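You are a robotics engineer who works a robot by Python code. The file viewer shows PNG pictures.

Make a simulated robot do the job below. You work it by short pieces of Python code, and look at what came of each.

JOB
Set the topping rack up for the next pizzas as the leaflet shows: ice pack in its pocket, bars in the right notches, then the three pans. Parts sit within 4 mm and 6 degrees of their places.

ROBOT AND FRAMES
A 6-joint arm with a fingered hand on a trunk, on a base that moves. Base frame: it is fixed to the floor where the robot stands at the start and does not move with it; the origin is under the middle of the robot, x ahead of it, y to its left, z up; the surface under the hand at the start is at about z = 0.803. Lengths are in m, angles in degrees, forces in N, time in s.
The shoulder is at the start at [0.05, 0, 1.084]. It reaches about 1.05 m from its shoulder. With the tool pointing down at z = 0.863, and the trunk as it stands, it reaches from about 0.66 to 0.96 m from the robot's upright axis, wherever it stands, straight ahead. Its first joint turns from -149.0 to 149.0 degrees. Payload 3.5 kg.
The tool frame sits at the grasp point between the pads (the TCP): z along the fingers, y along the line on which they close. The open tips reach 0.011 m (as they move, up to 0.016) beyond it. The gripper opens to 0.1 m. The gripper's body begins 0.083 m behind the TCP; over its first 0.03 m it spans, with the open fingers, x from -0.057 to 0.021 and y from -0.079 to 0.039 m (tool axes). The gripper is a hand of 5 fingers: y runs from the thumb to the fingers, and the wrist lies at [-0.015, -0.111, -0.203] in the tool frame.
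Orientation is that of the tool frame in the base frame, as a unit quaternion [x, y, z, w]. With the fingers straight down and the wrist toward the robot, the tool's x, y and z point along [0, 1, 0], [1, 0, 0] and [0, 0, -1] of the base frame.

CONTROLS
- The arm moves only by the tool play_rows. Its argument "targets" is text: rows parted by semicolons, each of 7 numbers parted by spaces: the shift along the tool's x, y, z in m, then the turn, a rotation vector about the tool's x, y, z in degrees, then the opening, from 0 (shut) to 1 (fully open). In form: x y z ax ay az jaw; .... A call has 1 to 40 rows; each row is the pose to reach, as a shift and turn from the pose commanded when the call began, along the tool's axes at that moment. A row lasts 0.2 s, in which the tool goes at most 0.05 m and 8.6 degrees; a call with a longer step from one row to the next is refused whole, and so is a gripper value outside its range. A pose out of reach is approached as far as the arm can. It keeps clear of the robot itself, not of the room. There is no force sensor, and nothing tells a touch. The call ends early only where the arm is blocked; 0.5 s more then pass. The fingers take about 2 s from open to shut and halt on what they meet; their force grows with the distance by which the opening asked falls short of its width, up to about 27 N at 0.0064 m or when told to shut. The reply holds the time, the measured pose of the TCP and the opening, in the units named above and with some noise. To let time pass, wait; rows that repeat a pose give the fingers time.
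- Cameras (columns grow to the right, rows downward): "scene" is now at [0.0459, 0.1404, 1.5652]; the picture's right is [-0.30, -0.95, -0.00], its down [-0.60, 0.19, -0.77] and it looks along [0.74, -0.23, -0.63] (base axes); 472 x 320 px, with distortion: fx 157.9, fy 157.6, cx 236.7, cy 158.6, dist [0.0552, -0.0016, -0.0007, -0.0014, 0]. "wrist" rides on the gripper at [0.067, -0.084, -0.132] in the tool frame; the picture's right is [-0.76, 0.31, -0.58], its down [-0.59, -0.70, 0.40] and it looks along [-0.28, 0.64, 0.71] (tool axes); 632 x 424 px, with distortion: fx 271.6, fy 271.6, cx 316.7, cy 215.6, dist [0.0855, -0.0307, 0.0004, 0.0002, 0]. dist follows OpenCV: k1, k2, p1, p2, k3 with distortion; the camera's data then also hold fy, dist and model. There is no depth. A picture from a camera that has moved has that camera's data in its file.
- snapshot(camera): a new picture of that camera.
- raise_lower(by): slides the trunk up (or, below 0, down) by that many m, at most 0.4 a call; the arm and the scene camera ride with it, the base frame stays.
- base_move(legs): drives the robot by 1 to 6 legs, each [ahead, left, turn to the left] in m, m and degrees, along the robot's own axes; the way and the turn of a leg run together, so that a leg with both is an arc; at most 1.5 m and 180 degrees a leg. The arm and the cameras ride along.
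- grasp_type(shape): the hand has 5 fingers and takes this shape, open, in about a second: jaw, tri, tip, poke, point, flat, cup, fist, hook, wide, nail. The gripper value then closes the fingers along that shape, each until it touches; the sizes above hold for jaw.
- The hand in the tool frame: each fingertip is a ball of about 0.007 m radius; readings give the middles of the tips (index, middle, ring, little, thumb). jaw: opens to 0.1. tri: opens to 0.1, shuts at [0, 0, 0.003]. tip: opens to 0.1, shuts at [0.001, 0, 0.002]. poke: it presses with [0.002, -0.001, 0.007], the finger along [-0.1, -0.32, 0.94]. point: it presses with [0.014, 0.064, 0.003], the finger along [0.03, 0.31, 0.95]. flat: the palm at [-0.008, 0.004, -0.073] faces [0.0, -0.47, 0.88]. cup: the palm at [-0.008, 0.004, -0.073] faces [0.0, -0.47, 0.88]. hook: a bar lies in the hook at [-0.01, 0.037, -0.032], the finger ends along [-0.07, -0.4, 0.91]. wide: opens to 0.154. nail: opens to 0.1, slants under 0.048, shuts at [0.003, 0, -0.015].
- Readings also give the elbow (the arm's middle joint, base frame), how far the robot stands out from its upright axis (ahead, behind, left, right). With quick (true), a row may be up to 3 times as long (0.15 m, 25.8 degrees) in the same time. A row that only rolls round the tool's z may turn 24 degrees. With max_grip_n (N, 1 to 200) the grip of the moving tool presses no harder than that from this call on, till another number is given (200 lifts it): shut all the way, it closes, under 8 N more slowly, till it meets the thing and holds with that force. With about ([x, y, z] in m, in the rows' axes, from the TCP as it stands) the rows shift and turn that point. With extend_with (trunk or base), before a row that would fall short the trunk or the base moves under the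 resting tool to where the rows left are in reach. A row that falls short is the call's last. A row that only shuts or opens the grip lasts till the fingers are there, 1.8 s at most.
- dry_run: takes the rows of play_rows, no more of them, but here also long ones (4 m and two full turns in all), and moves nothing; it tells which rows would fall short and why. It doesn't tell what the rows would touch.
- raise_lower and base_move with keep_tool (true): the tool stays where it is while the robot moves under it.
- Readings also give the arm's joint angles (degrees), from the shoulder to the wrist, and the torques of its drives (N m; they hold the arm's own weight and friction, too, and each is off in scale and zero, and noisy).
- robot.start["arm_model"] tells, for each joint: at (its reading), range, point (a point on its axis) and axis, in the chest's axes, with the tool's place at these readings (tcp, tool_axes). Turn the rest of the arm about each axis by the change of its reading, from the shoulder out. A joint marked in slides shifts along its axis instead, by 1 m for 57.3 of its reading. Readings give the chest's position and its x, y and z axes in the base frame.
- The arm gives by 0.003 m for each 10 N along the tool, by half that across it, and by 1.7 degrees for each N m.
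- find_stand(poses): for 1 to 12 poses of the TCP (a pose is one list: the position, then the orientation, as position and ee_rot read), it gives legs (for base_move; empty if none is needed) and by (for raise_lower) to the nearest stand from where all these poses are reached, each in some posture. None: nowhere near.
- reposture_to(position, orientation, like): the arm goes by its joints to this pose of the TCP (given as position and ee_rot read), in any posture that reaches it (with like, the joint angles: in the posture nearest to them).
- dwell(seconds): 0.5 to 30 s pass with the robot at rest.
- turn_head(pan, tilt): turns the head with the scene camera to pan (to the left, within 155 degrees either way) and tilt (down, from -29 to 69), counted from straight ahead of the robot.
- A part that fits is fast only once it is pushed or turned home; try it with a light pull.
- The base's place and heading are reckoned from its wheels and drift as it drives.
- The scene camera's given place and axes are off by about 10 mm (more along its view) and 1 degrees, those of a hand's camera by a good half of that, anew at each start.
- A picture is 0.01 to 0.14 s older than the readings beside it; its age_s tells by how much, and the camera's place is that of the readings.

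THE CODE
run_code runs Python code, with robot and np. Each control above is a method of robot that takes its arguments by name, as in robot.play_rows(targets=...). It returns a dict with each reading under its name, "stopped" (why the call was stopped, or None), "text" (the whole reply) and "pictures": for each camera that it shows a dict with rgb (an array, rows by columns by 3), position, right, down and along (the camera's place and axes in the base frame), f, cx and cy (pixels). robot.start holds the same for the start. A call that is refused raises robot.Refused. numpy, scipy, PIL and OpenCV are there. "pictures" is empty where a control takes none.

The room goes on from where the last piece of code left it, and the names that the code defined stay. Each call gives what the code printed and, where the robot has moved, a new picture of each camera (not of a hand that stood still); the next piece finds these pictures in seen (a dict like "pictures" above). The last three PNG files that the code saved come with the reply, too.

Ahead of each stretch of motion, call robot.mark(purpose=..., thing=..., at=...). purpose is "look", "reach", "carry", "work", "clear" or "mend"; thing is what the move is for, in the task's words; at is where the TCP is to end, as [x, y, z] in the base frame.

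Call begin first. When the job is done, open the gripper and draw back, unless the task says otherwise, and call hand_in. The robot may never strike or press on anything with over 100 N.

Request:
begin()

```text
The code runs in /workdir/runs/start0.
time: 0.0
position: [0.4649, -0.4294, 1.0712]
ee_rot: [0.707, 0.707, 0.001, 0.0]
finger_gap: 0.1
shape: jaw
fingertips: [[0.0062, 0.0549, -0.0003], [-0.0106, 0.0568, 0.0035], [-0.028, 0.0572, -0.0001], [-0.0427, 0.0525, -0.0213], [-0.0002, -0.0579, 0.0033]]
joint angles: [55.5, 109.4, 0.0, 5.3, 29.8, -86.8, -51.1]
joint torques: [-1.2, 14.37, -0.6, 7.81, 0.49, 0.39, 0.1]
elbow: [0.3011, -0.3664, 1.24]
trunk travel left (down, up): [-0.579, 0.131]
robot x, y, heading: [0.0007, -0.0026, 0.1]
stands out: [0.537, 0.31, 0.31, 0.497]
chest position: [-0.001, -0.0003, 1.0835]
chest axes: [[1.0, 0.0, 0.0011], [0.0, 1.0, 0.0003], [-0.0011, -0.0003, 1.0]]
head pan, tilt: [-17.4, 39.4]
at 0 s; pictures: scene, wrist
```

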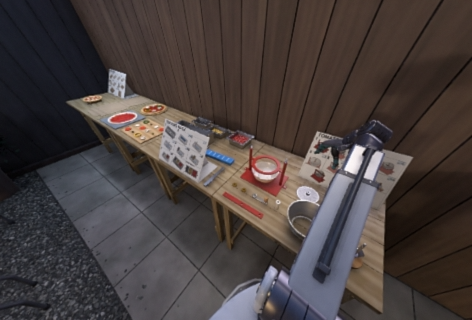

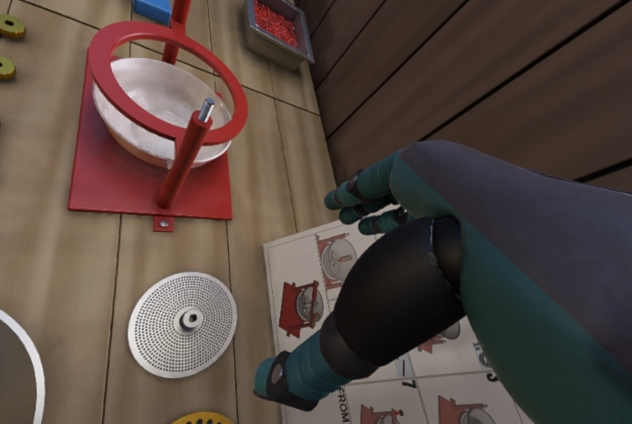

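```python
from PIL import Image
import cv2
print(robot.start.keys())
p=robot.start['pictures']
for k,v in p.items():
    print(k,{a:(b if a!='rgb' else b.shape) for a,b in v.items()})
print(robot.start['arm_model'])
im=Image.fromarray(p['scene']['rgb']).crop((60,50,310,240)).resize((1500,1140),Image.LANCZOS); im.save('a.png')
```

```text
dict_keys(['stopped', 'text', 'time', 'position', 'ee_rot', 'finger_gap', 'shape', 'fingertips', 'joint angles', 'joint torques', 'elbow', 'trunk travel left (down, up)', 'robot x, y, heading', 'stands out', 'chest position', 'chest axes', 'head pan, tilt', 'pictures', 'arm_model'])
scene {'position': array([0.0459, 0.1404, 1.5652]), 'right': array([-2.998e-01, -9.540e-01, -6.000e-04]), 'down': array([-0.6041,  0.1904, -0.7738]), 'along': array([ 0.7383, -0.2316, -0.6334]), 'f': 157.9, 'cx': 236.7, 'cy': 158.6, 'fy': 157.6, 'dist': array([ 0.0552, -0.0016, -0.0007, -0.0014,  0.    ]), 'model': 'radial', 'age_s': 0.045, 'rgb': (320, 472, 3)}
wrist {'position': array([ 0.3809, -0.3628,  1.2031]), 'right': array([ 0.3063, -0.7568,  0.5774]), 'down': array([-0.7026, -0.589 , -0.3992]), 'along': array([ 0.6423, -0.2835, -0.7122]), 'f': 271.6, 'cx': 316.7, 'cy': 215.6, 'fy': 271.6, 'dist': array([ 0.0855, -0.0307,  0.0004,  0.0002,  0.    ]), 'model': 'radial', 'age_s': 0.032, 'rgb': (424, 632, 3)}
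{'at': [55.47, 109.41, 0.0, 5.26, 29.79, -86.76, -51.1], 'range': [[-147.0, 147.0], [38.0, 138.0], [0.0, 0.0], [0.0, 19.0], [-164.0, 164.0], [-115.0, 115.0], [-172.0, 172.0]], 'point': [[0.0511, 0.0003, -0.1298], [0.0512, 0.0004, 0.0002], [0.2438, -0.2793, 0.1197], [0.3036, -0.3662, 0.1568], [0.3036, -0.3662, 0.1568], [0.3571, -0.4439, 0.19], [0.3962, -0.4439, 0.1381]], 'axis': [[-0.0011, -0.0003, -1.0], [-0.8238, -0.5668, 0.0011], [0.0, 0.0, 0.0], [0.535, -0.7769, 0.3319], [0.535, -0.7769, 0.3319], [-0.6219, -0.6281, -0.4677], [0.6012, -0.0002, -0.7991]], 'slides': [False, False, False, True, False, False, False], 'tcp': [0.4682, -0.4289, -0.013], 'tool_axes': [[0.0, 1.0, -0.0002], [1.0, 0.0, -0.0008], [-0.0008, -0.0002, -1.0]]}
at 0 s; pictures: a.png
```

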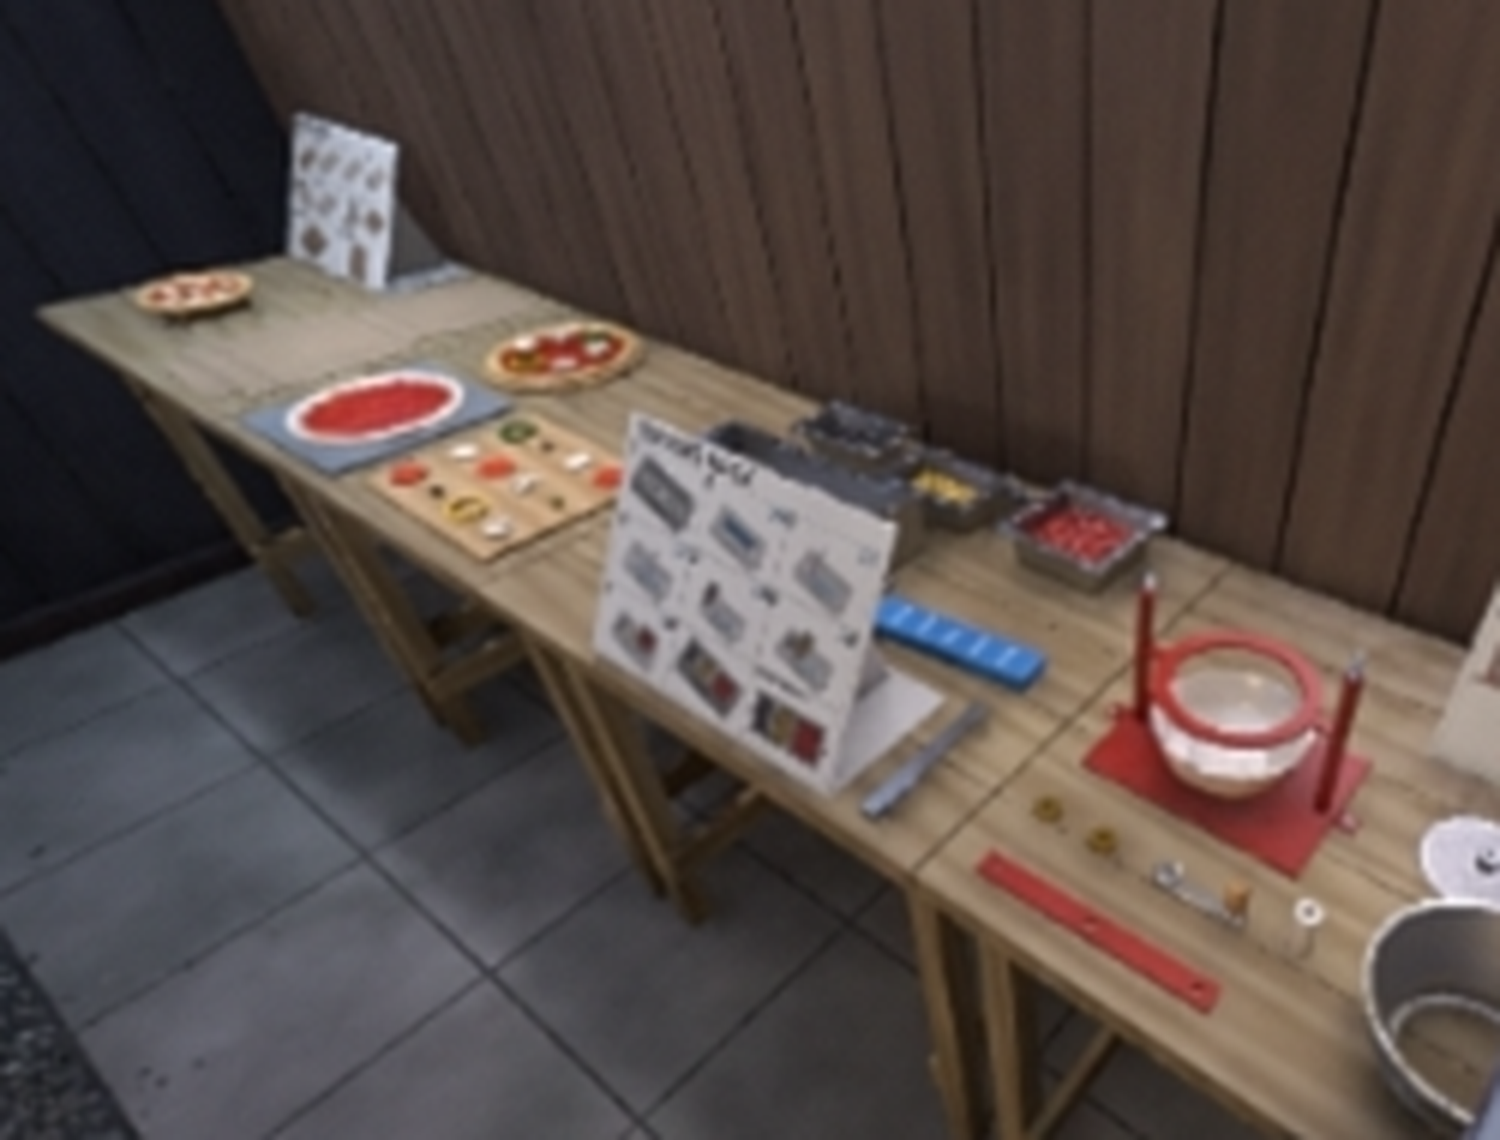

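```python
from scipy.spatial.transform import Rotation as R
def KD(c):
    return np.array([[c['f'],0,c['cx']],[0,c.get('fy',c['f']),c['cy']],[0,0,1.]]),np.array(c['dist'],float)
def CR(c): return np.stack([c['right'],c['down'],c['along']],1)
def ray(c,u,v):
    K,D=KD(c)
    q=cv2.undistortPointsIter(np.array([[[u,v]]],float),K,D,None,None,(3,50,1e-9))[0,0]
    d=CR(c)@np.array([q[0],q[1],1.]); return d/np.linalg.norm(d)
def bp(c,u,v,z=0.803):
    d=ray(c,u,v); o=np.array(c['position']); return o+d*(z-o[2])/d[2]
def proj(c,P):
    K,D=KD(c); P=np.atleast_2d(np.array(P,float))
    Q=(P-np.array(c['position']))@CR(c)
    return cv2.projectPoints(Q,np.zeros(3),np.zeros(3),K,D)[0][:,0]
def crop(c,box,s,name):
    im=Image.fromarray(c['rgb']).crop(box); im=im.resize((int(im.width*s),int(im.height*s)),Image.BICUBIC); im.save(name)
def top(c,x0,x1,y0,y1,z,res,name=None,grid=0.05):
    xs=np.arange(x1,x0,-res); ys=np.arange(y1,y0,-res)
    X,Y=np.meshgrid(xs,ys,indexing='ij')
    P=np.stack([X.ravel(),Y.ravel(),np.full(X.size,z)],1)
    K,D=KD(c); Q=(P-np.array(c['position']))@CR(c)
    a=Q[:,0]/Q[:,2]; b=Q[:,1]/Q[:,2]; r2=a*a+b*b
    k=1+D[0]*r2+D[1]*r2**2
    u=K[0,0]*(a*k+2*D[2]*a*b+D[3]*(r2+2*a*a))+K[0,2]; v=K[1,1]*(b*k+D[2]*(r2+2*b*b)+2*D[3]*a*b)+K[1,2]
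    bad=(Q[:,2]<0.01)|(r2>4); u[bad]=-10
    im=cv2.remap(c['rgb'],u.reshape(X.shape).astype('f4'),v.reshape(X.shape).astype('f4'),cv2.INTER_CUBIC)
    if grid:
        for x in np.arange(np.ceil(x0/grid)*grid,x1,grid):
            i=int(round((x1-x)/res)); cv2.line(im,(0,i),(12,i),(0,255,0),1); cv2.putText(im,'%.2f'%x,(14,i+4),0,0.4,(0,255,0),1)
            for y in np.arange(np.ceil(y0/grid)*grid,y1,grid):
                j=int(round((y1-y)/res)); cv2.circle(im,(j,i),1,(0,255,0),-1)
        for y in np.arange(np.ceil(y0/grid)*grid,y1,grid):
            j=int(round((y1-y)/res)); cv2.line(im,(j,0),(j,12),(0,255,0),1); cv2.putText(im,'%.2f'%y,(j-15,24),0,0.4,(0,255,0),1)
    if name: Image.fromarray(im).save(name)
    return im
s0=p['scene']
top(s0,0.2,1.3,-0.8,1.2,0.803,0.0015,'a.png',0.1)
```

```text
at 0 s; pictures: a.png
```

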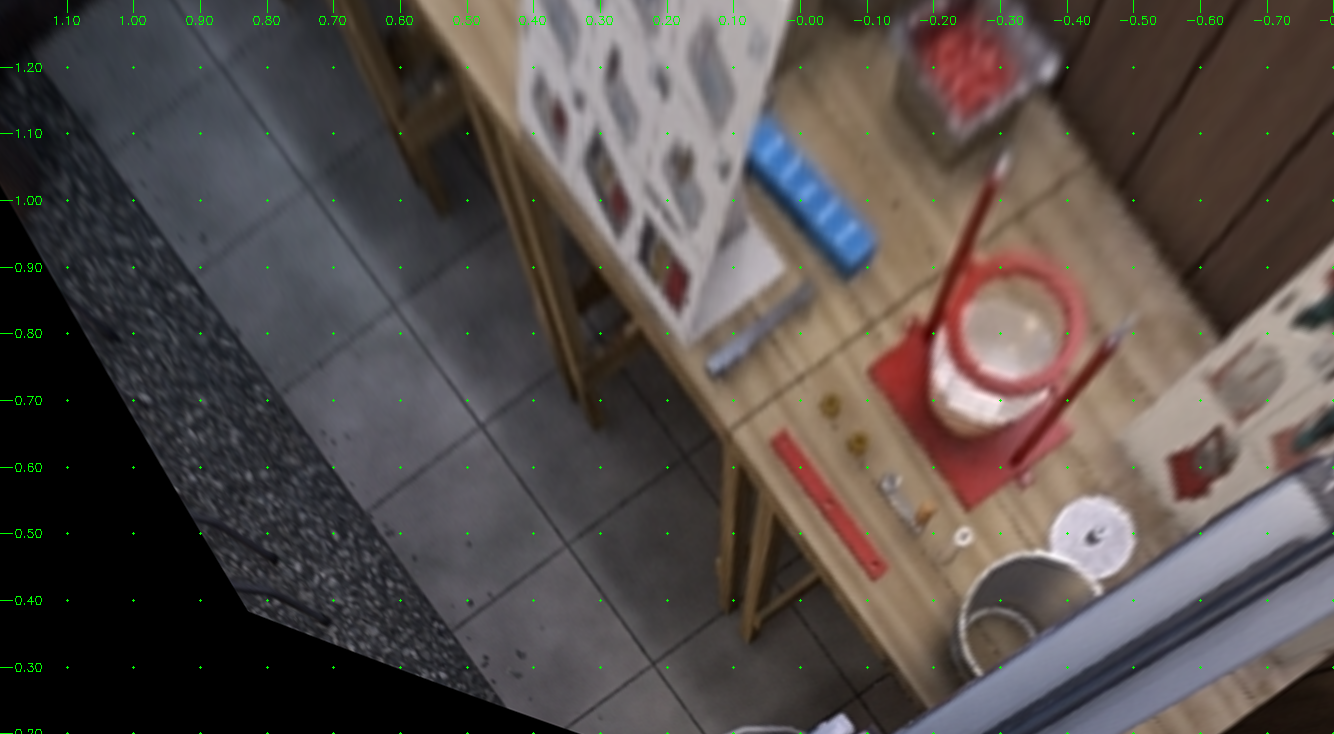

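```python
top(s0,-0.1,2.2,-0.9,1.4,0.803,0.002,'a.png',0.1)
crop(s0,(150,105,260,195),12,'b.png')
```

```text
at 0 s; pictures: a.png, b.png
```

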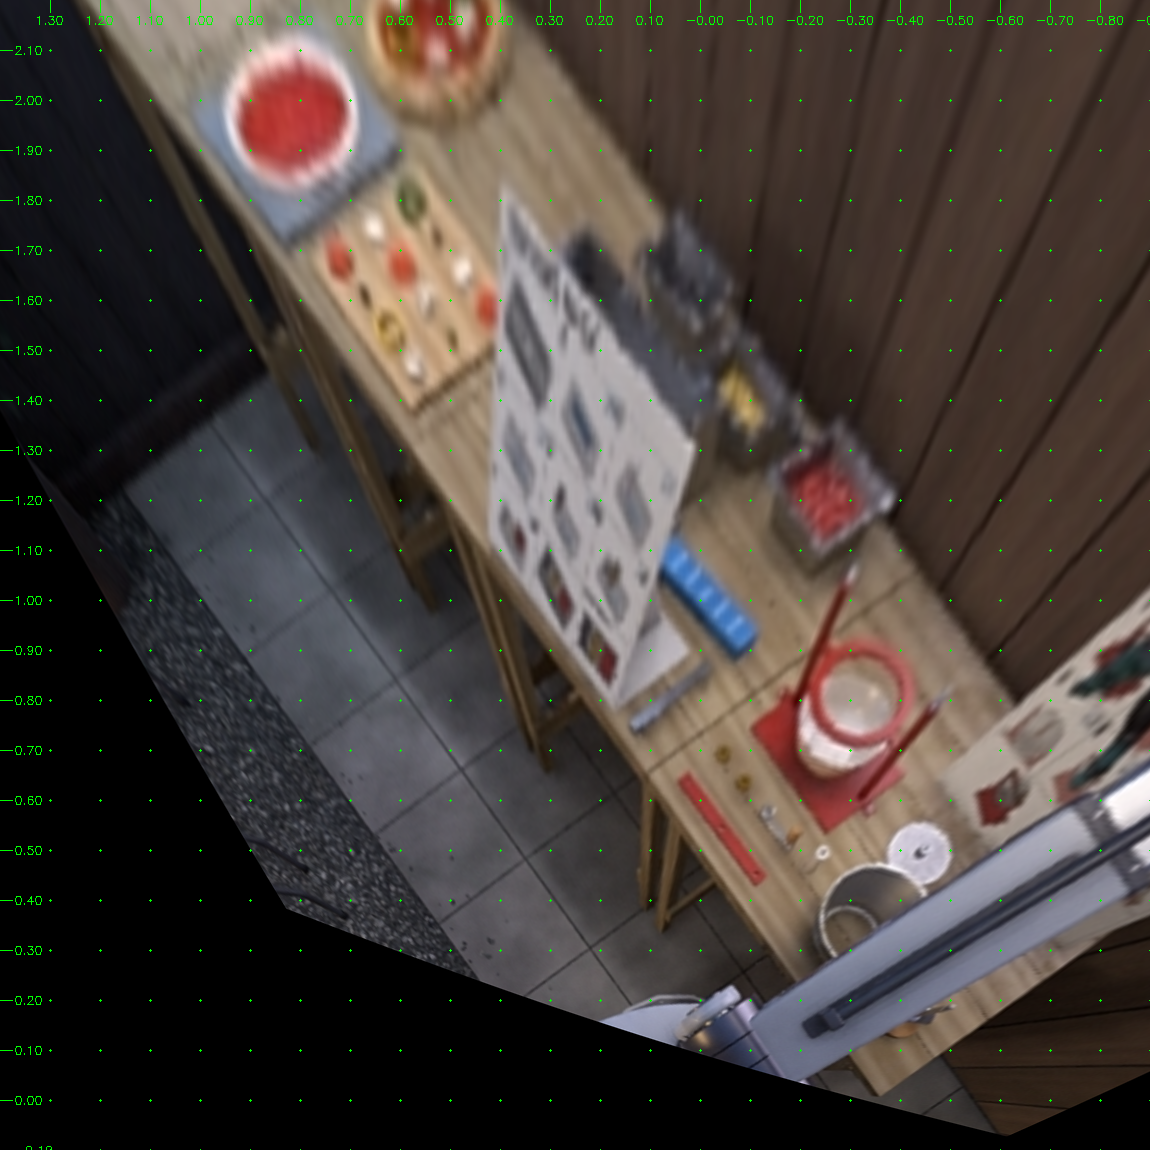

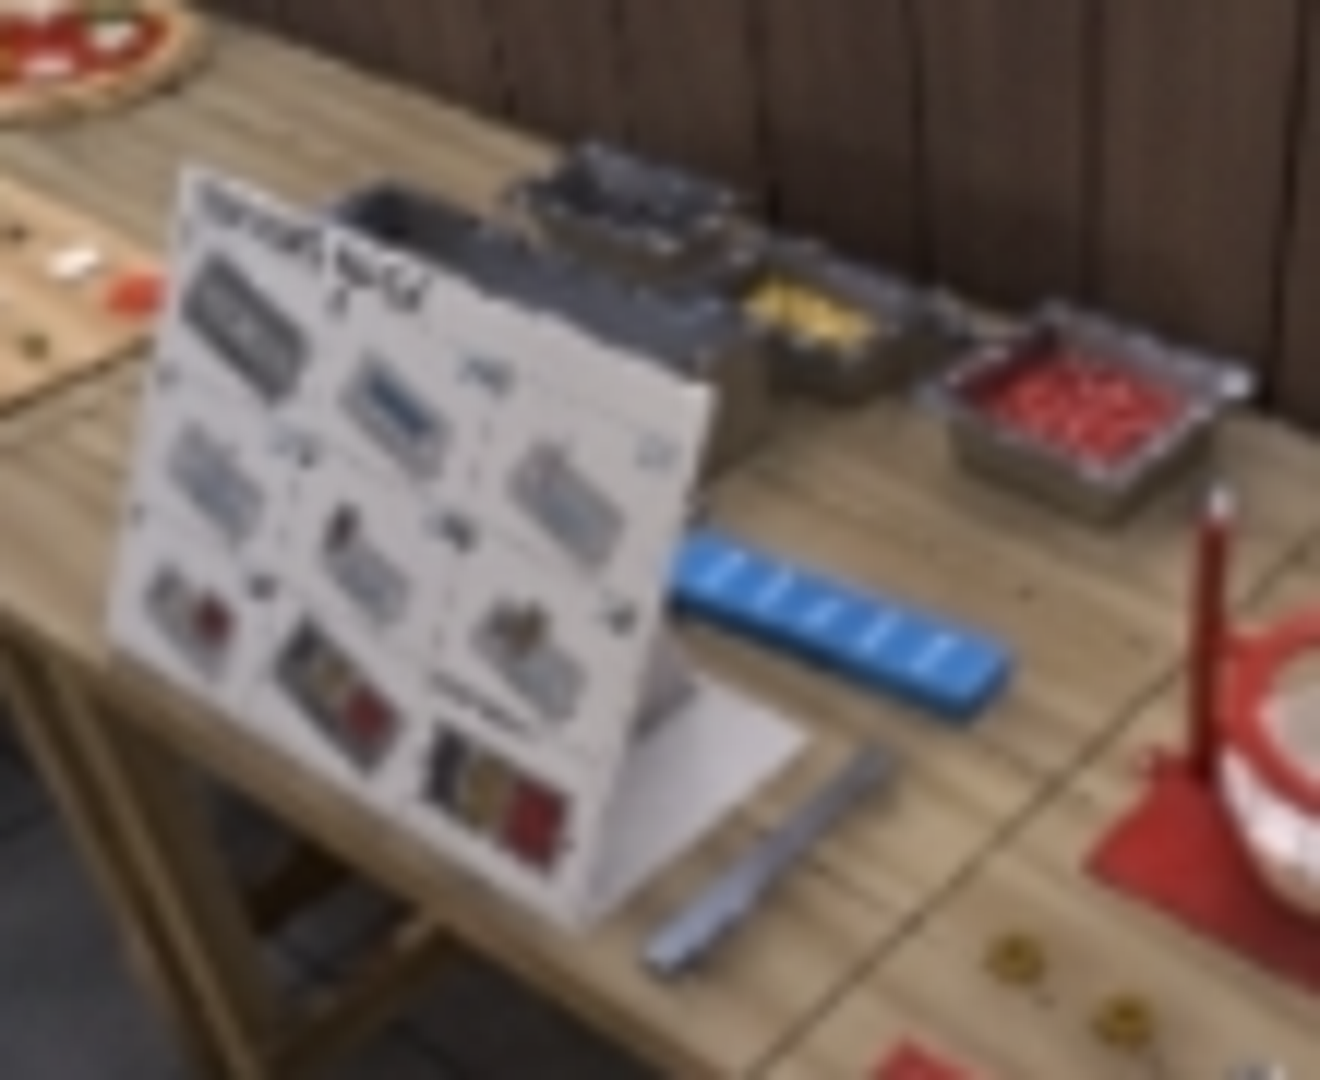

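```python
th=np.radians(36.1); U=np.array([np.cos(th),np.sin(th),0]); N=np.array([np.sin(th),-np.cos(th),0]); Z=np.array([0,0,1.])
def tb(P): P=np.array(P); return np.round([P@N,P@U,P[2]],3)
def cb(x,y): return (150+x/12-0.5,105+y/12-0.5)
bl=bp(s0,*cb(105,650)); br=bp(s0,*cb(582,925)); print(tb(bl),tb(br))
def hit(c,u,v,n,d):
    r=ray(c,u,v); o=np.array(c['position']); return o+r*(d-o@n)/(r@n)
print(tb(hit(s0,*cb(186,168),U,bl@U)),tb(hit(s0,*cb(715,388),U,br@U)))
for nm,q,z in [('stand back',(810,738),.803),('bar0',(655,965),.81),('bar1',(885,755),.81),('ice',(965,700),.82),('ice',(1012,660),.82),('ice',(690,530),.82),('rack bot',(772,440),.803),('red bot',(1115,525),.803),('red bot',(960,465),.803),('yel bot',(850,405),.803)]:
    print(nm,tb(bp(s0,*cb(*q),z)))
for q in [(176,203),(138,173),(219,240),(229,249),(111,152)]: print(q,tb(bp(s0,*q,0)))
print('cam',tb(s0['position']),'hand',tb(robot.start['position']))
w0=p['wrist']
crop(s0,(180,140,472,320),5,'a.png')
```

```text
[0.312 1.147 0.803] [0.326 0.735 0.803]
[0.458 1.147 1.071] [0.469 0.735 1.068]
stand back [0.51  0.737 0.803]
bar0 [0.325 0.678 0.81 ]
bar1 [0.52  0.686 0.81 ]
ice [0.578 0.672 0.82 ]
ice [0.624 0.672 0.82 ]
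ice [0.605 0.929 0.82 ]
rack bot [0.738 0.979 0.803]
red bot [0.799 0.716 0.803]
red bot [0.794 0.848 0.803]
yel bot [0.808 0.965 0.803]
(176, 203) [ 0.384  1.338 -0.   ]
(138, 173) [0.389 2.165 0.   ]
(219, 240) [0.366 0.664 0.   ]
(229, 249) [0.362 0.538 0.   ]
(111, 152) [0.397 2.963 0.   ]
cam [-0.086  0.12   1.565] hand [0.621 0.123 1.071]
at 0 s; pictures: a.png
```

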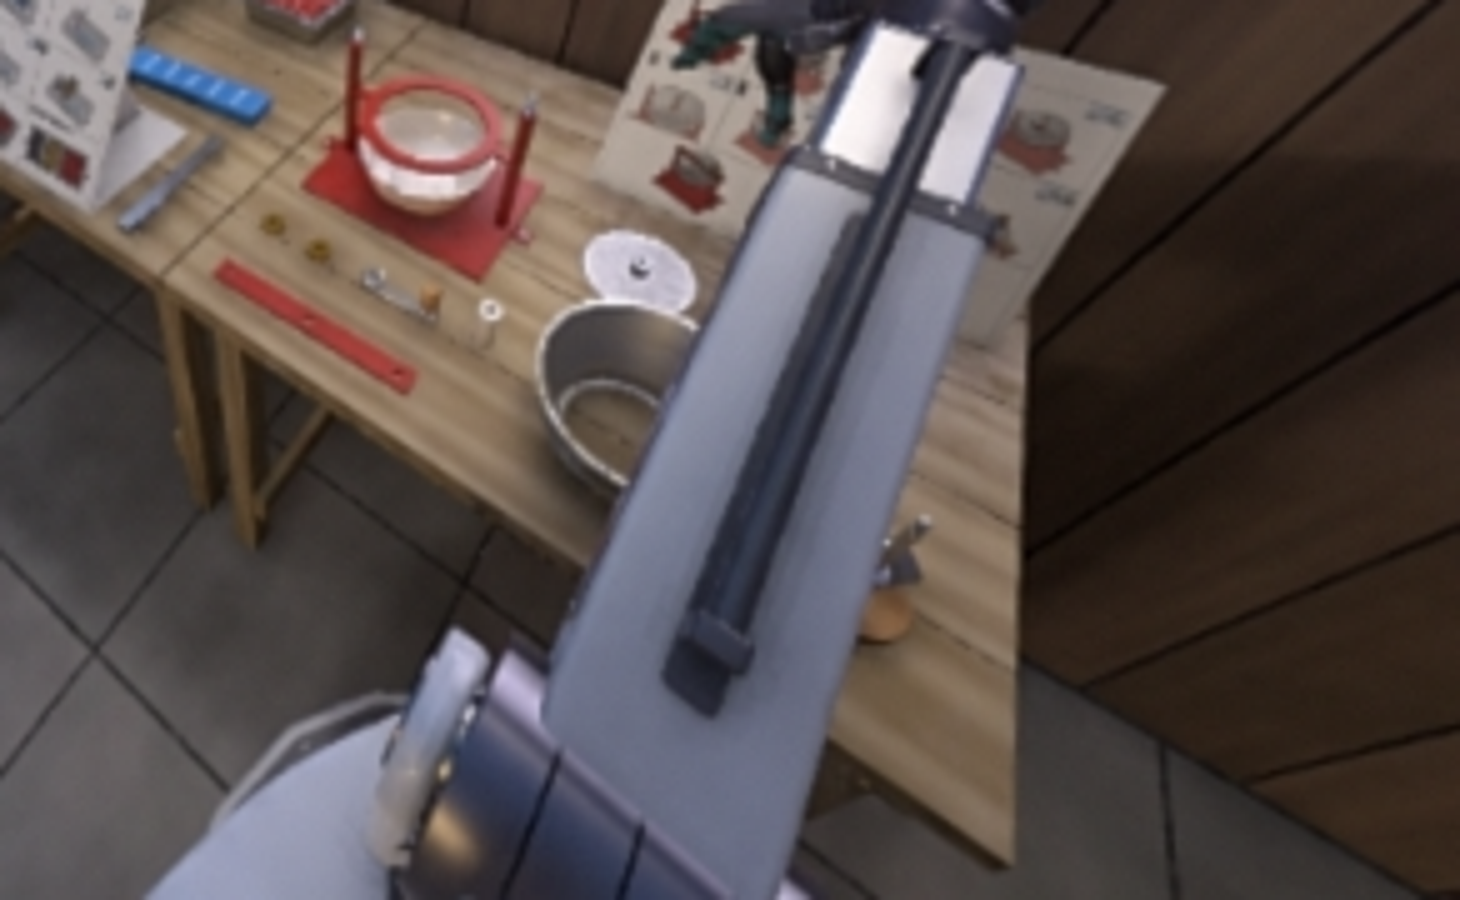

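```python
def W(n,u,z): return n*N+u*U+z*Z
def show(r):
    for k in ['stopped','time','position','ee_rot','finger_gap','joint angles','joint torques','robot x, y, heading','chest position','trunk travel left (down, up)']: print(k,r.get(k))
    print('tcp(n,u,z)',tb(r['position']))
d=W(-0.03,0.40,0)
robot.mark(purpose='reach',thing='ice pack',at=list(np.array(robot.start['position'])+d+[0,0,0.13]))
r=robot.raise_lower(by=0.13); show(r)
r=robot.base_move(legs=[[float(d[0]),float(d[1]),0]]); show(r)
print(r['text'])
```

```text
stopped None
time 2.1
position [0.4657, -0.4288, 1.1992]
ee_rot [0.707, 0.707, 0.001, 0.0]
finger_gap 0.1
joint angles [55.5, 109.4, 0.0, 5.2, 29.8, -86.7, -51.1]
joint torques [-1.23, 15.16, -0.51, 8.06, 0.48, 0.36, 0.17]
robot x, y, heading [0.0007, -0.0026, 0.1]
chest position [-0.0012, -0.0012, 1.2129]
trunk travel left (down, up) [-0.709, 0.001]
tcp(n,u,z) [0.621 0.124 1.199]
stopped None
time 4.7
position [0.7632, -0.1714, 1.2014]
ee_rot [0.708, 0.706, 0.002, 0.0]
finger_gap 0.1
joint angles [55.5, 109.4, 0.0, 5.3, 29.9, -86.8, -51.1]
joint torques [-1.24, 13.94, -0.38, 7.57, 0.61, 0.41, 0.16]
robot x, y, heading [0.2982, 0.2575, 0.1]
chest position [0.2961, 0.257, 1.2129]
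trunk travel left (down, up) [-0.709, 0.001]
tcp(n,u,z) [0.588 0.516 1.201]
time: 4.7
position: [0.7632, -0.1714, 1.2014]
ee_rot: [0.708, 0.706, 0.002, 0.0]
finger_gap: 0.1
shape: jaw
fingertips: [[0.0062, 0.0549, -0.0003], [-0.0106, 0.0568, 0.0035], [-0.028, 0.0572, -0.0001], [-0.0427, 0.0525, -0.0213], [-0.0002, -0.0579, 0.0033]]
joint angles: [55.5, 109.4, 0.0, 5.3, 29.9, -86.8, -51.1]
joint torques: [-1.24, 13.94, -0.38, 7.57, 0.61, 0.41, 0.16]
elbow: [0.6003, -0.1094, 1.3714]
trunk travel left (down, up): [-0.709, 0.001]
robot x, y, heading: [0.2982, 0.2575, 0.1]
stands out: [0.536, 0.311, 0.31, 0.498]
chest position: [0.2961, 0.257, 1.2129]
chest axes: [[1.0, -0.001, 0.0016], [0.001, 1.0, 0.0007], [-0.0016, -0.0007, 1.0]]
head pan, tilt: [-17.4, 39.4]
at 5 s; pictures: scene, wrist
```

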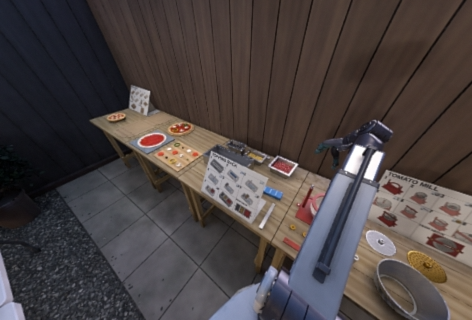

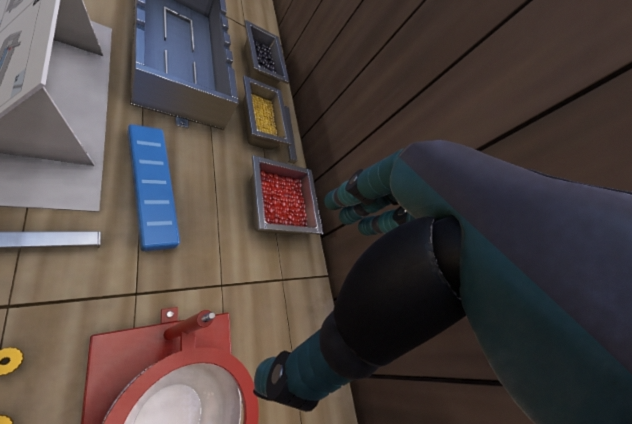

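```python
w1=seen['wrist']; s1=seen['scene']
def topT(c,n0,n1,u0,u1,z,res,name=None,grid=0.05):
    c2=dict(c); M=np.stack([N,U,Z])  # n,u,z : right handed
    for k in ['position','right','down','along']: c2[k]=M@np.array(c[k])
    return top(c2,n0,n1,u0,u1,z,res,name,grid)
print(np.cross(N,U))
crop(w1,(100,0,340,260),5,'a.png')
topT(w1,0.28,1.03,0.55,1.5,0.803,0.0007,'b.png')
crop(s1,(190,130,310,235),11,'c.png')
```

```text
[-0.  0.  1.]
at 5 s; pictures: a.png, b.png, c.png
```

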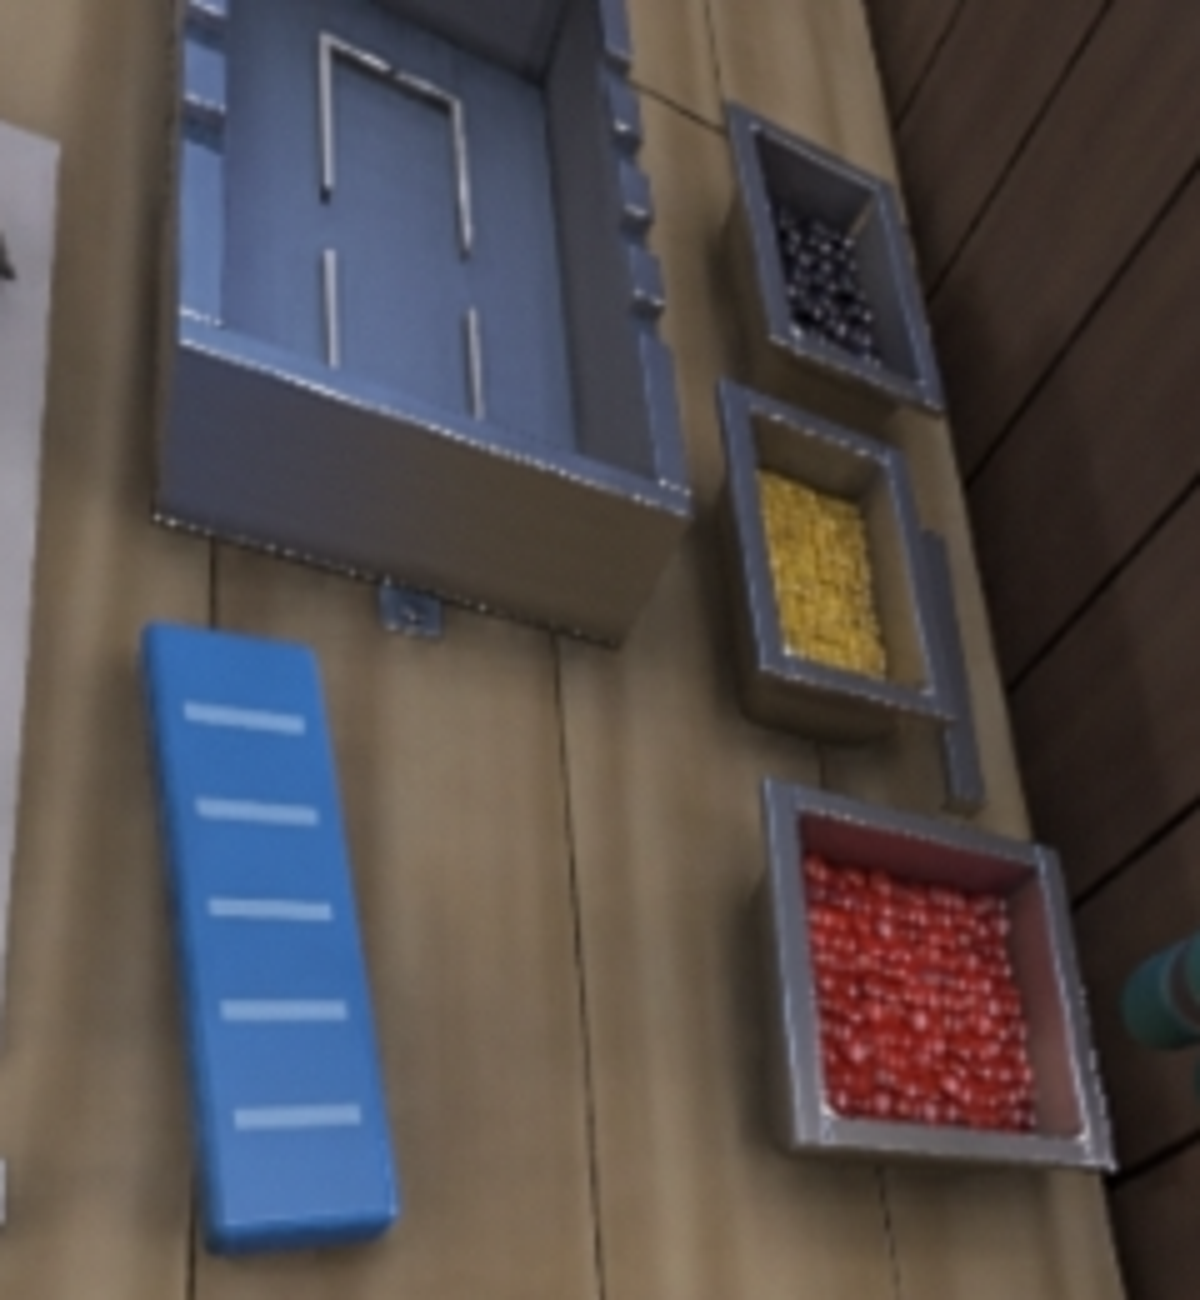

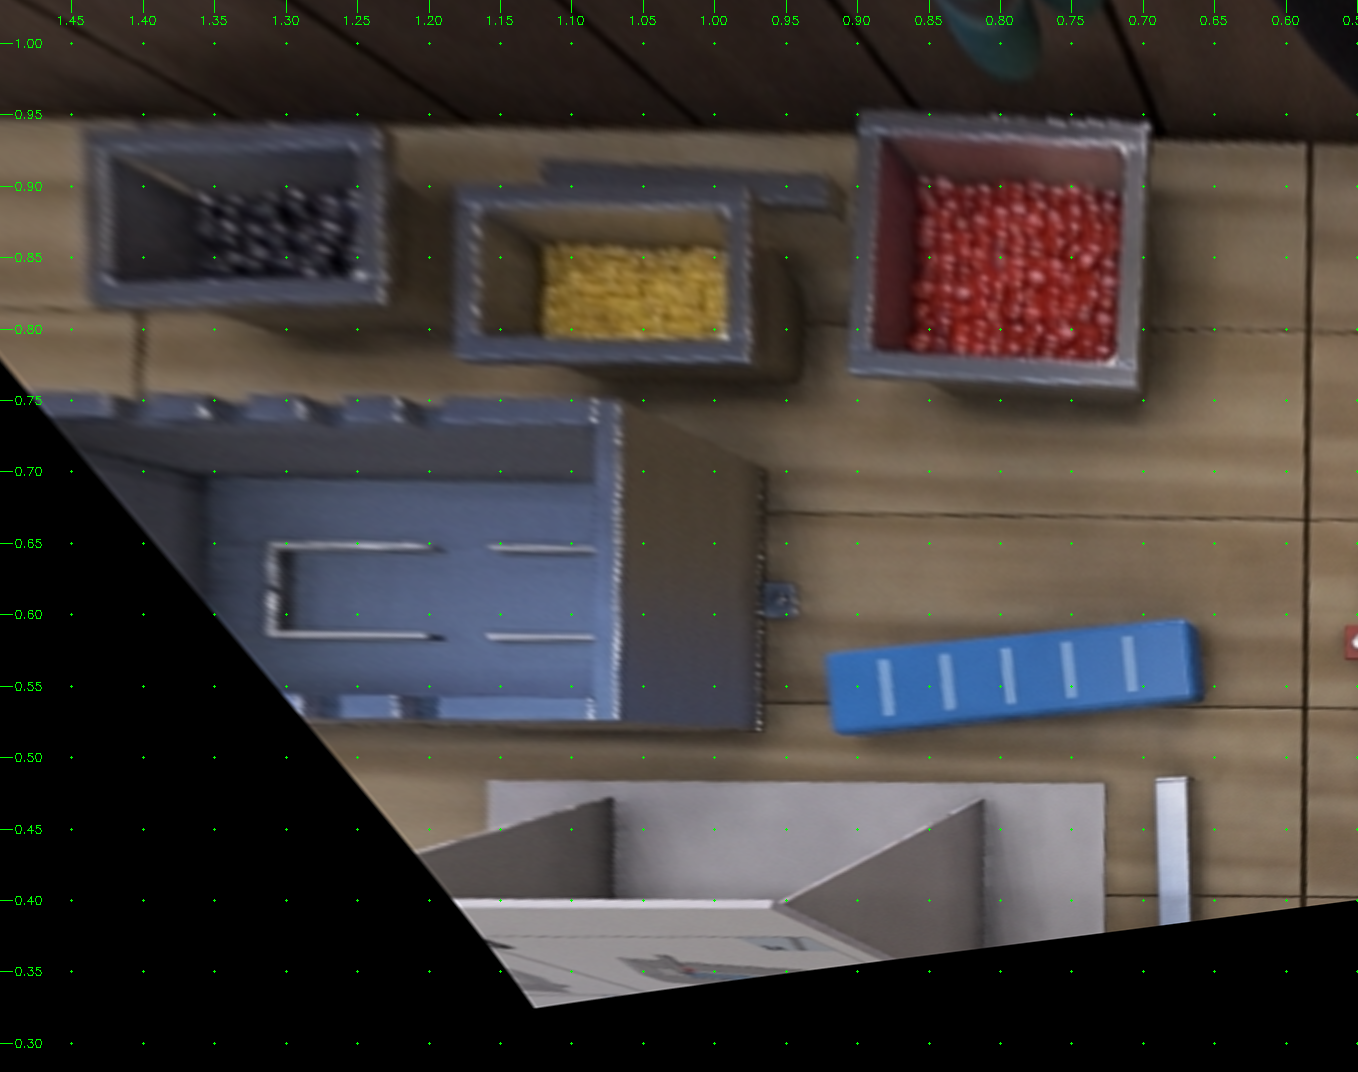

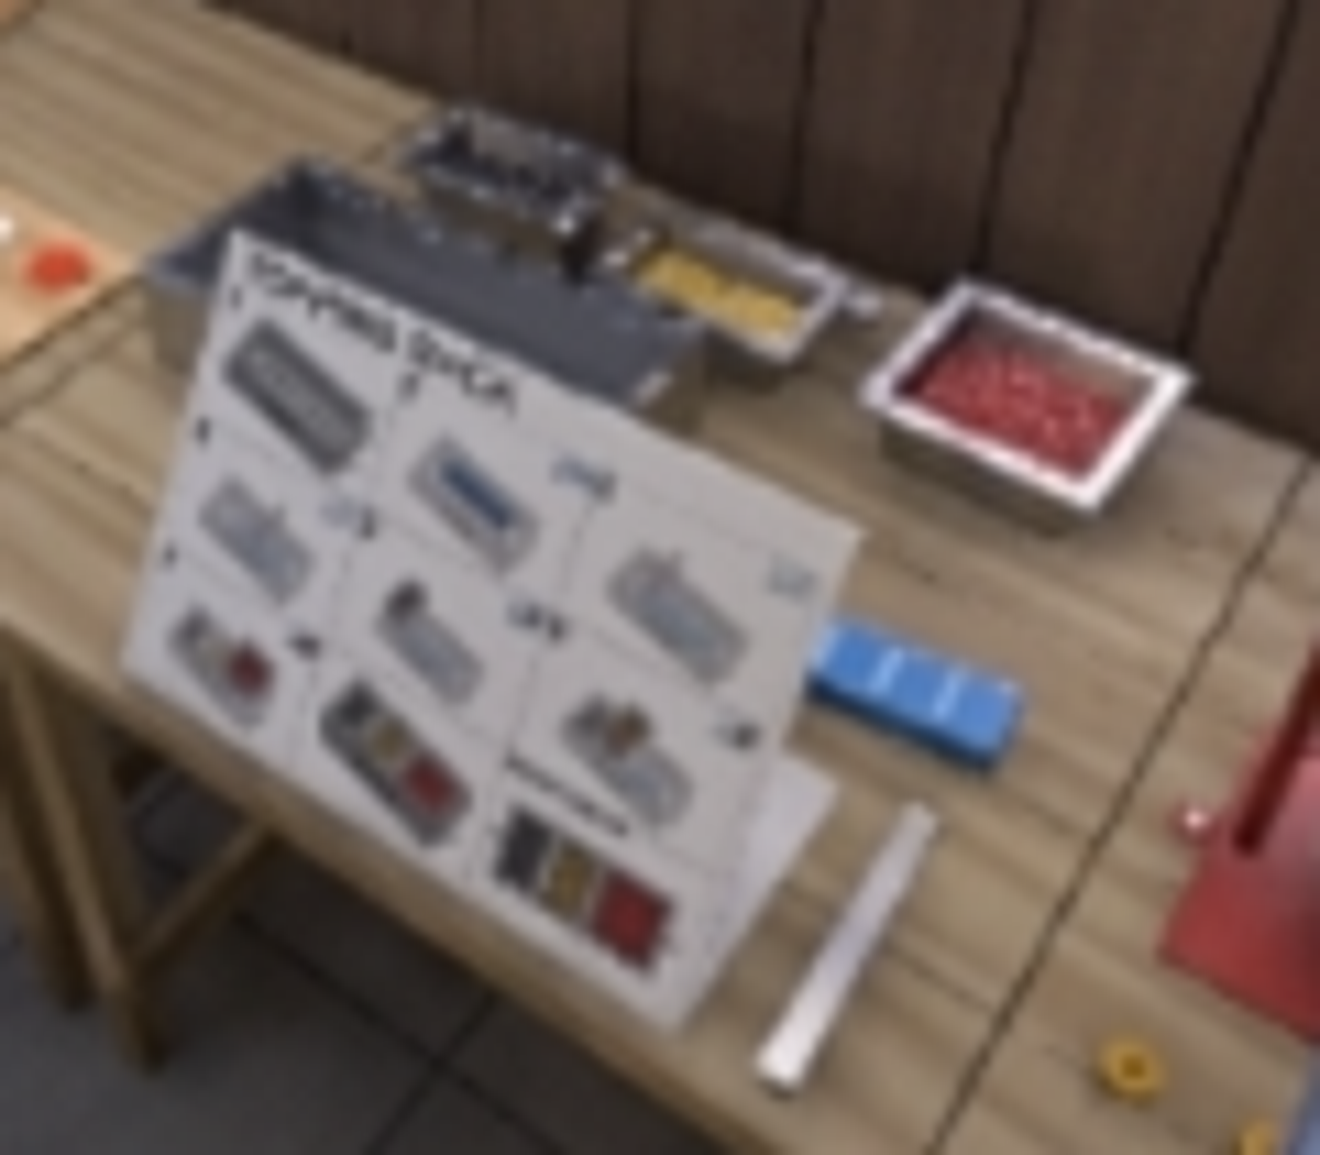

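```python
am=robot.start['arm_model']
Q0=np.array(am['at']); PT=np.array(am['point']); AX=np.array(am['axis']); LIM=np.array(am['range'])
def H(Rm,p): T=np.eye(4); T[:3,:3]=Rm; T[:3,3]=p; return T
u_,s_,v_=np.linalg.svd(np.array(am['tool_axes']).T); T0=H(u_@v_,am['tcp'])
def fk_all(q):
    T=np.eye(4); out=[]
    for i in range(7):
        if i!=2:
            a=AX[i]/np.linalg.norm(AX[i]); dq=np.radians(q[i]-Q0[i])
            if i==3: T=T@H(np.eye(3),a*dq)
            else:
                Rm=R.from_rotvec(a*dq).as_matrix(); T=T@H(Rm,PT[i]-Rm@PT[i])
        out.append(T)
    return T@T0,out
def fk(q): return fk_all(q)[0]
def chest(r):
    u_,s_,v_=np.linalg.svd(np.array(r['chest axes']).T); return H(u_@v_,r['chest position'])
def pose(r): return H(R.from_quat(r['ee_rot']).as_matrix(),r['position'])
WR=np.linalg.inv(T0)@np.r_[PT[5],1]; print('wrist in tool',WR, 'last axis in tool',T0[:3,:3].T@AX[6], 'pitch axis',T0[:3,:3].T@AX[5])
from scipy.optimize import least_squares
def ik(Tc,q0):
    idx=[0,1,3,4,5,6]
    def f(x):
        q=np.zeros(7); q[idx]=x; T=fk(q)
        return np.r_[(T[:3,3]-Tc[:3,3])*100,R.from_matrix(T[:3,:3]@Tc[:3,:3].T).as_rotvec()*20]
    s=least_squares(f,np.array(q0)[idx],method='lm'); q=np.zeros(7); q[idx]=s.x
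    return q,np.linalg.norm(s.fun)
def okq(q,m=0): return all(LIM[i,0]+(m if i!=3 else m/10)<=q[i]<=LIM[i,1]-(m if i!=3 else m/10) for i in [0,1,3,4,5,6])
last=r
print(chest(r)@fk(r['joint angles'])-pose(r))
# camera in tool
def camtool(c,T):
    return np.linalg.inv(T)@H(CR(c),c['position'])
CT=camtool(w1,pose(r)); print(CT); print(camtool(w0,pose(robot.start)))
print('wrist cam',tb(w1['position']),'scene',tb(s1['position']))
def cc(x,y): return (190+x/11-0.5,130+y/11-0.5)
bl=bp(s1,*cc(122,668)); br=bp(s1,*cc(675,1030)); print(tb(bl),tb(br))
print(tb(hit(s1,*cc(235,230),U,bl@U)),tb(hit(s1,*cc(862,528),U,br@U)))
print('wrist: top right corner',tb(hit(w1,43,85,U,0.728)))
crop(s1,(290,105,420,320),5,'a.png')
```

```text
wrist in tool [-0.01504059 -0.11126236 -0.20290805  1.        ] last axis in tool [-4.02281463e-05  6.01839087e-01  7.98618808e-01] pitch axis [-0.6280064  -0.62152559  0.46832298]
[[-2.26864087e-03  6.30538060e-06 -1.07652985e-03  1.03684361e-03]
 [ 5.63466340e-06  2.27295037e-03 -7.21997531e-04 -1.31508572e-03]
 [-7.29020132e-04 -1.06970123e-03 -4.24908646e-06 -7.83019573e-04]
 [ 0.00000000e+00  0.00000000e+00  0.00000000e+00  0.00000000e+00]]
[[-0.75600205 -0.58991911 -0.28359891  0.06653046]
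 [ 0.30777479 -0.70286567  0.64138697 -0.08531595]
 [-0.57777684  0.39764656  0.71281413 -0.13155359]
 [ 0.          0.          0.          1.        ]]
[[-0.75598286 -0.58956335 -0.28450771  0.06678658]
 [ 0.30711714 -0.70316335  0.64129229 -0.08381342]
 [-0.57803604  0.39737233  0.71270607 -0.13192435]
 [ 0.          0.          0.          1.        ]]
wrist cam [0.484 0.486 1.333] scene [-0.119  0.513  1.695]
[0.318 1.156 0.803] [0.321 0.735 0.803]
[0.462 1.156 1.07 ] [0.468 0.735 1.066]
wrist: top right corner [0.44  0.728 1.061]
at 5 s; pictures: a.png
```

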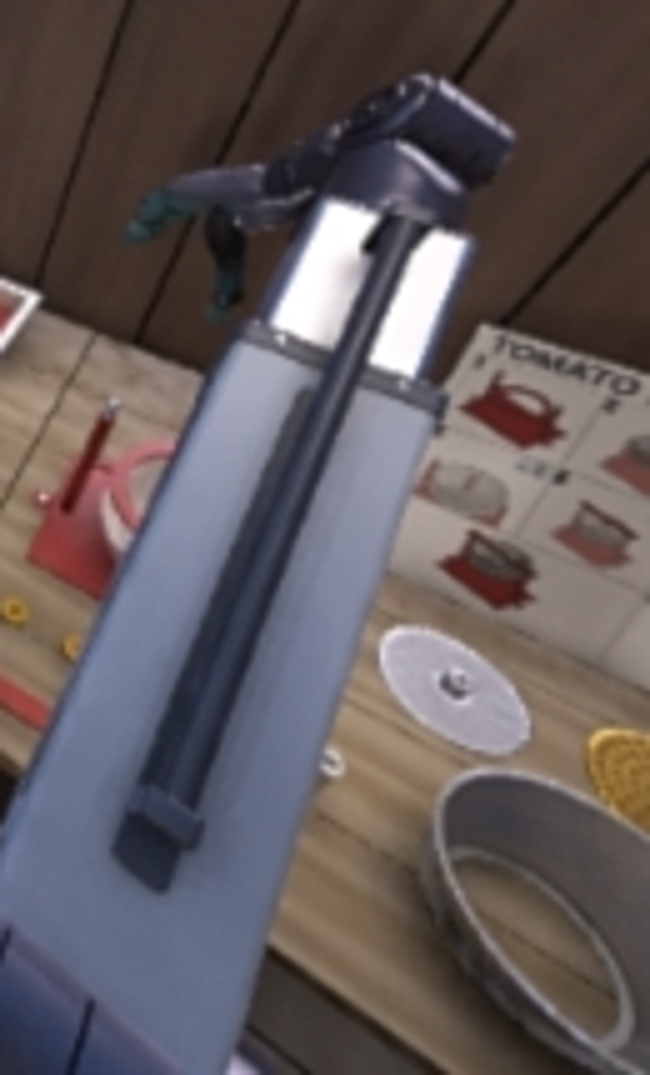

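```python
def overlay(c,box,s,polys,name,col=(0,255,0)):
    im=np.array(Image.fromarray(c['rgb']).crop(box).resize((int((box[2]-box[0])*s),int((box[3]-box[1])*s)),Image.BICUBIC))
    for P in polys:
        P=np.array(P,float)
        if P.ndim==1:
            q=(proj(c,P)[0]+0.5-box[:2])*s; cv2.circle(im,tuple(np.round(q).astype(int).tolist()),3,(255,0,0),1); continue
        pts=np.concatenate([np.linspace(P[i],P[i+1],6) for i in range(len(P)-1)])
        q=(proj(c,pts)+0.5-box[:2])*s
        cv2.polylines(im,[np.round(q*16).astype(np.int32)],False,col,1,cv2.LINE_AA,4)
    if name: Image.fromarray(im).save(name)
    return im
def armpts(q,Cb):
    T,o=fk_all(q)
    sh=(Cb@np.r_[PT[1],1])[:3]; el=(Cb@o[3]@np.r_[PT[4],1])[:3]; wr=(Cb@o[4]@np.r_[PT[5],1])[:3]
    ax2=Cb[:3,:3]@o[0][:3,:3]@AX[1]; ax6=Cb[:3,:3]@o[4][:3,:3]@AX[5]
    return sh,el,wr,ax2,ax6,Cb@T
sh,el,wr,ax2,ax6,T=armpts(r['joint angles'],chest(r))
d=(el-sh)/np.linalg.norm(el-sh); e=np.cross(d,ax2); print(np.linalg.norm(el-sh),np.linalg.norm(wr-el))
def sq(c,h): return [c+h*(a*ax2+b*e) for a,b in [(1,1),(1,-1),(-1,-1),(-1,1),(1,1)]]
def circ(c,a,rad):
    a=a/np.linalg.norm(a); b=np.cross(a,[0.3,0.2,0.9]); b/=np.linalg.norm(b); cc_=np.cross(a,b)
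    return [c+rad*(np.cos(t)*b+np.sin(t)*cc_) for t in np.linspace(0,2*np.pi,17)]
tips=[(T@np.r_[t,1])[:3] for t in r['fingertips']]
overlay(s1,(290,105,420,320),5,[sq(el,0.04),sq(sh+d*0.36,0.05),sq(sh+d*0.1,0.05),circ(wr+ax6*0.05,ax6,0.03),circ(wr-ax6*0.05,ax6,0.03),[wr,T[:3,3]]]+tips,'a.png')
```

```text
0.47252954183595974 0.10000889960398521
at 5 s; pictures: a.png
```

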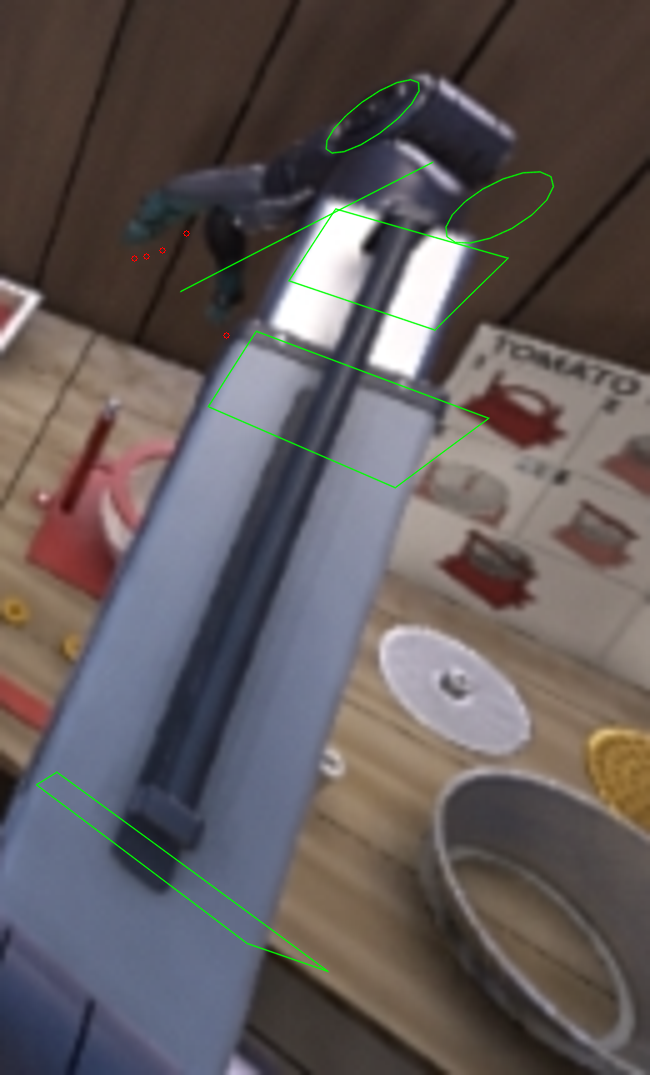

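```python
from scipy.optimize import minimize
from scipy.spatial.transform import Slerp
CT=H(R.from_matrix([camtool(w1,pose(r))[:3,:3],camtool(w0,pose(robot.start))[:3,:3]]).mean().as_matrix(),[0.0668,-0.0841,-0.1318])
def camat(T):
    C=T@CT; c=dict(w1); c.update(position=C[:3,3],right=C[:3,0],down=C[:3,1],along=C[:3,2]); return c
LF=dict(n0=0.295,n1=0.44,z0=0.803,z1=1.064,u0=0.728,u1=1.157)
def lfpt(a,b): return W(LF['n0']+b*(LF['n1']-LF['n0']),LF['u1']+a*(LF['u0']-LF['u1']),LF['z0']+b*(LF['z1']-LF['z0']))
def lfdist(P):
    P=np.atleast_2d(P); o=lfpt(0,0); e1=lfpt(1,0)-o; e2=lfpt(0,1)-o
    a=np.clip((P-o)@e1/(e1@e1),0,1); b=np.clip((P-o)@e2/(e2@e2),0,1)
    return np.linalg.norm(P-(o+a[:,None]*e1+b[:,None]*e2),axis=1)
HS=np.array([[0.006,0.056,0,.01],[-0.028,0.058,0,.01],[-0.043,0.054,-0.021,.01],[0,-0.058,0.003,.012],[0,-0.045,-0.04,.018],[0.005,0.04,-0.04,.015],[-0.04,0.04,-0.045,.015],[0.003,0.015,-0.08,.022],[-0.037,0.015,-0.08,.022],[-0.015,-0.03,-0.1,.04],[-0.015,-0.06,-0.135,.032],[-0.015,-0.085,-0.17,.032],[0.067,-0.084,-0.132,.028],[0.035,-0.075,-0.14,.025]])
def spheres(q,Cb):
    sh,el,wr,ax2,ax6,T=armpts(q,Cb); d=(el-sh)/np.linalg.norm(el-sh); L=np.linalg.norm(el-sh)
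    S=[np.r_[sh+d*t,0.058 if t<0.375 else 0.048] for t in np.arange(0.1,L,0.025)]+[np.r_[el,0.048],np.r_[el+d*0.04,0.04],np.r_[el+d*0.07,0.04]]
    S+=[np.r_[wr+ax6*t,0.036] for t in (-0.022,0,0.022)]
    S+=[np.r_[T[:3,:3]@h[:3]+T[:3,3],h[3]] for h in HS]
    return np.array(S)
def clear_lf(q,Cb):
    S=spheres(q,Cb); return (lfdist(S[:,:3])-S[:,3]).min()
free=np.array([(3,3),(629,3),(629,175),(410,135),(318,190),(322,300),(248,355),(248,421),(3,421)],np.float32)
Cb=chest(r); qn=np.array(r['joint angles']); idx=[0,1,3,4,5,6]
GP=np.array([lfpt(a,b) for a in np.linspace(0.02,0.98,7) for b in np.linspace(0.02,0.88,5)])
def cost(x,ret=False):
    q=np.zeros(7); q[idx]=x*[1,1,0.3,1,1,1]; T=Cb@fk(q); c=camat(T)
    if ((GP-c['position'])@c['along']).min()<0.05: return 1e3
    uv=proj(c,GP); out=sum(min(0,cv2.pointPolygonTest(free,(float(a),float(b)),True))**2 for a,b in uv)
    g=uv.reshape(7,5,2); du=np.linalg.norm(np.diff(g,axis=0),axis=2)/(0.96*0.429/6); dv=np.linalg.norm(np.diff(g,axis=1),axis=2)/(0.86*0.298/4)
    res=np.mean(1000/du**1)+np.mean(1000/dv)+0.3*(1000/du.min()+1000/dv.min())
    cl=clear_lf(q,Cb); pen=sum(max(0,LIM[i,0]+(5 if i!=3 else .5)-q[i])**2+max(0,q[i]-LIM[i,1]+(5 if i!=3 else .5))**2 for i in idx)
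    if ret: return q,res,out,cl,du.mean(),dv.mean(),du.min(),dv.min()
    return res+out*0.002+pen+max(0,0.05-cl)*100+0.00002*np.sum((q-qn)[4:]**2)
best=[]
rng=np.random.default_rng(0)
for k in range(6):
    x0=np.array([-15,90,20,rng.uniform(30,100),rng.uniform(-100,-60),rng.uniform(-100,0)])
    s=minimize(cost,x0,method='Nelder-Mead',options=dict(maxfev=900,initial_simplex=np.vstack([x0,x0+np.eye(6)*10]))); best.append((s.fun,s.x))
    o=cost(s.x,True); print(round(s.fun,2),o[0].round(1),np.round(o[1:],3),tb((Cb@fk(o[0]))[:3,3]))
```

```text
Traceback (most recent call last):
  File "code9", line 39, in <module>
    o=cost(s.x,True); print(round(s.fun,2),o[0].round(1),np.round(o[1:],3),tb((Cb@fk(o[0]))[:3,3]))
                                           ~^^^
TypeError: 'float' object is not subscriptable
at 5 s; pictures: none, as the robot has not moved
```

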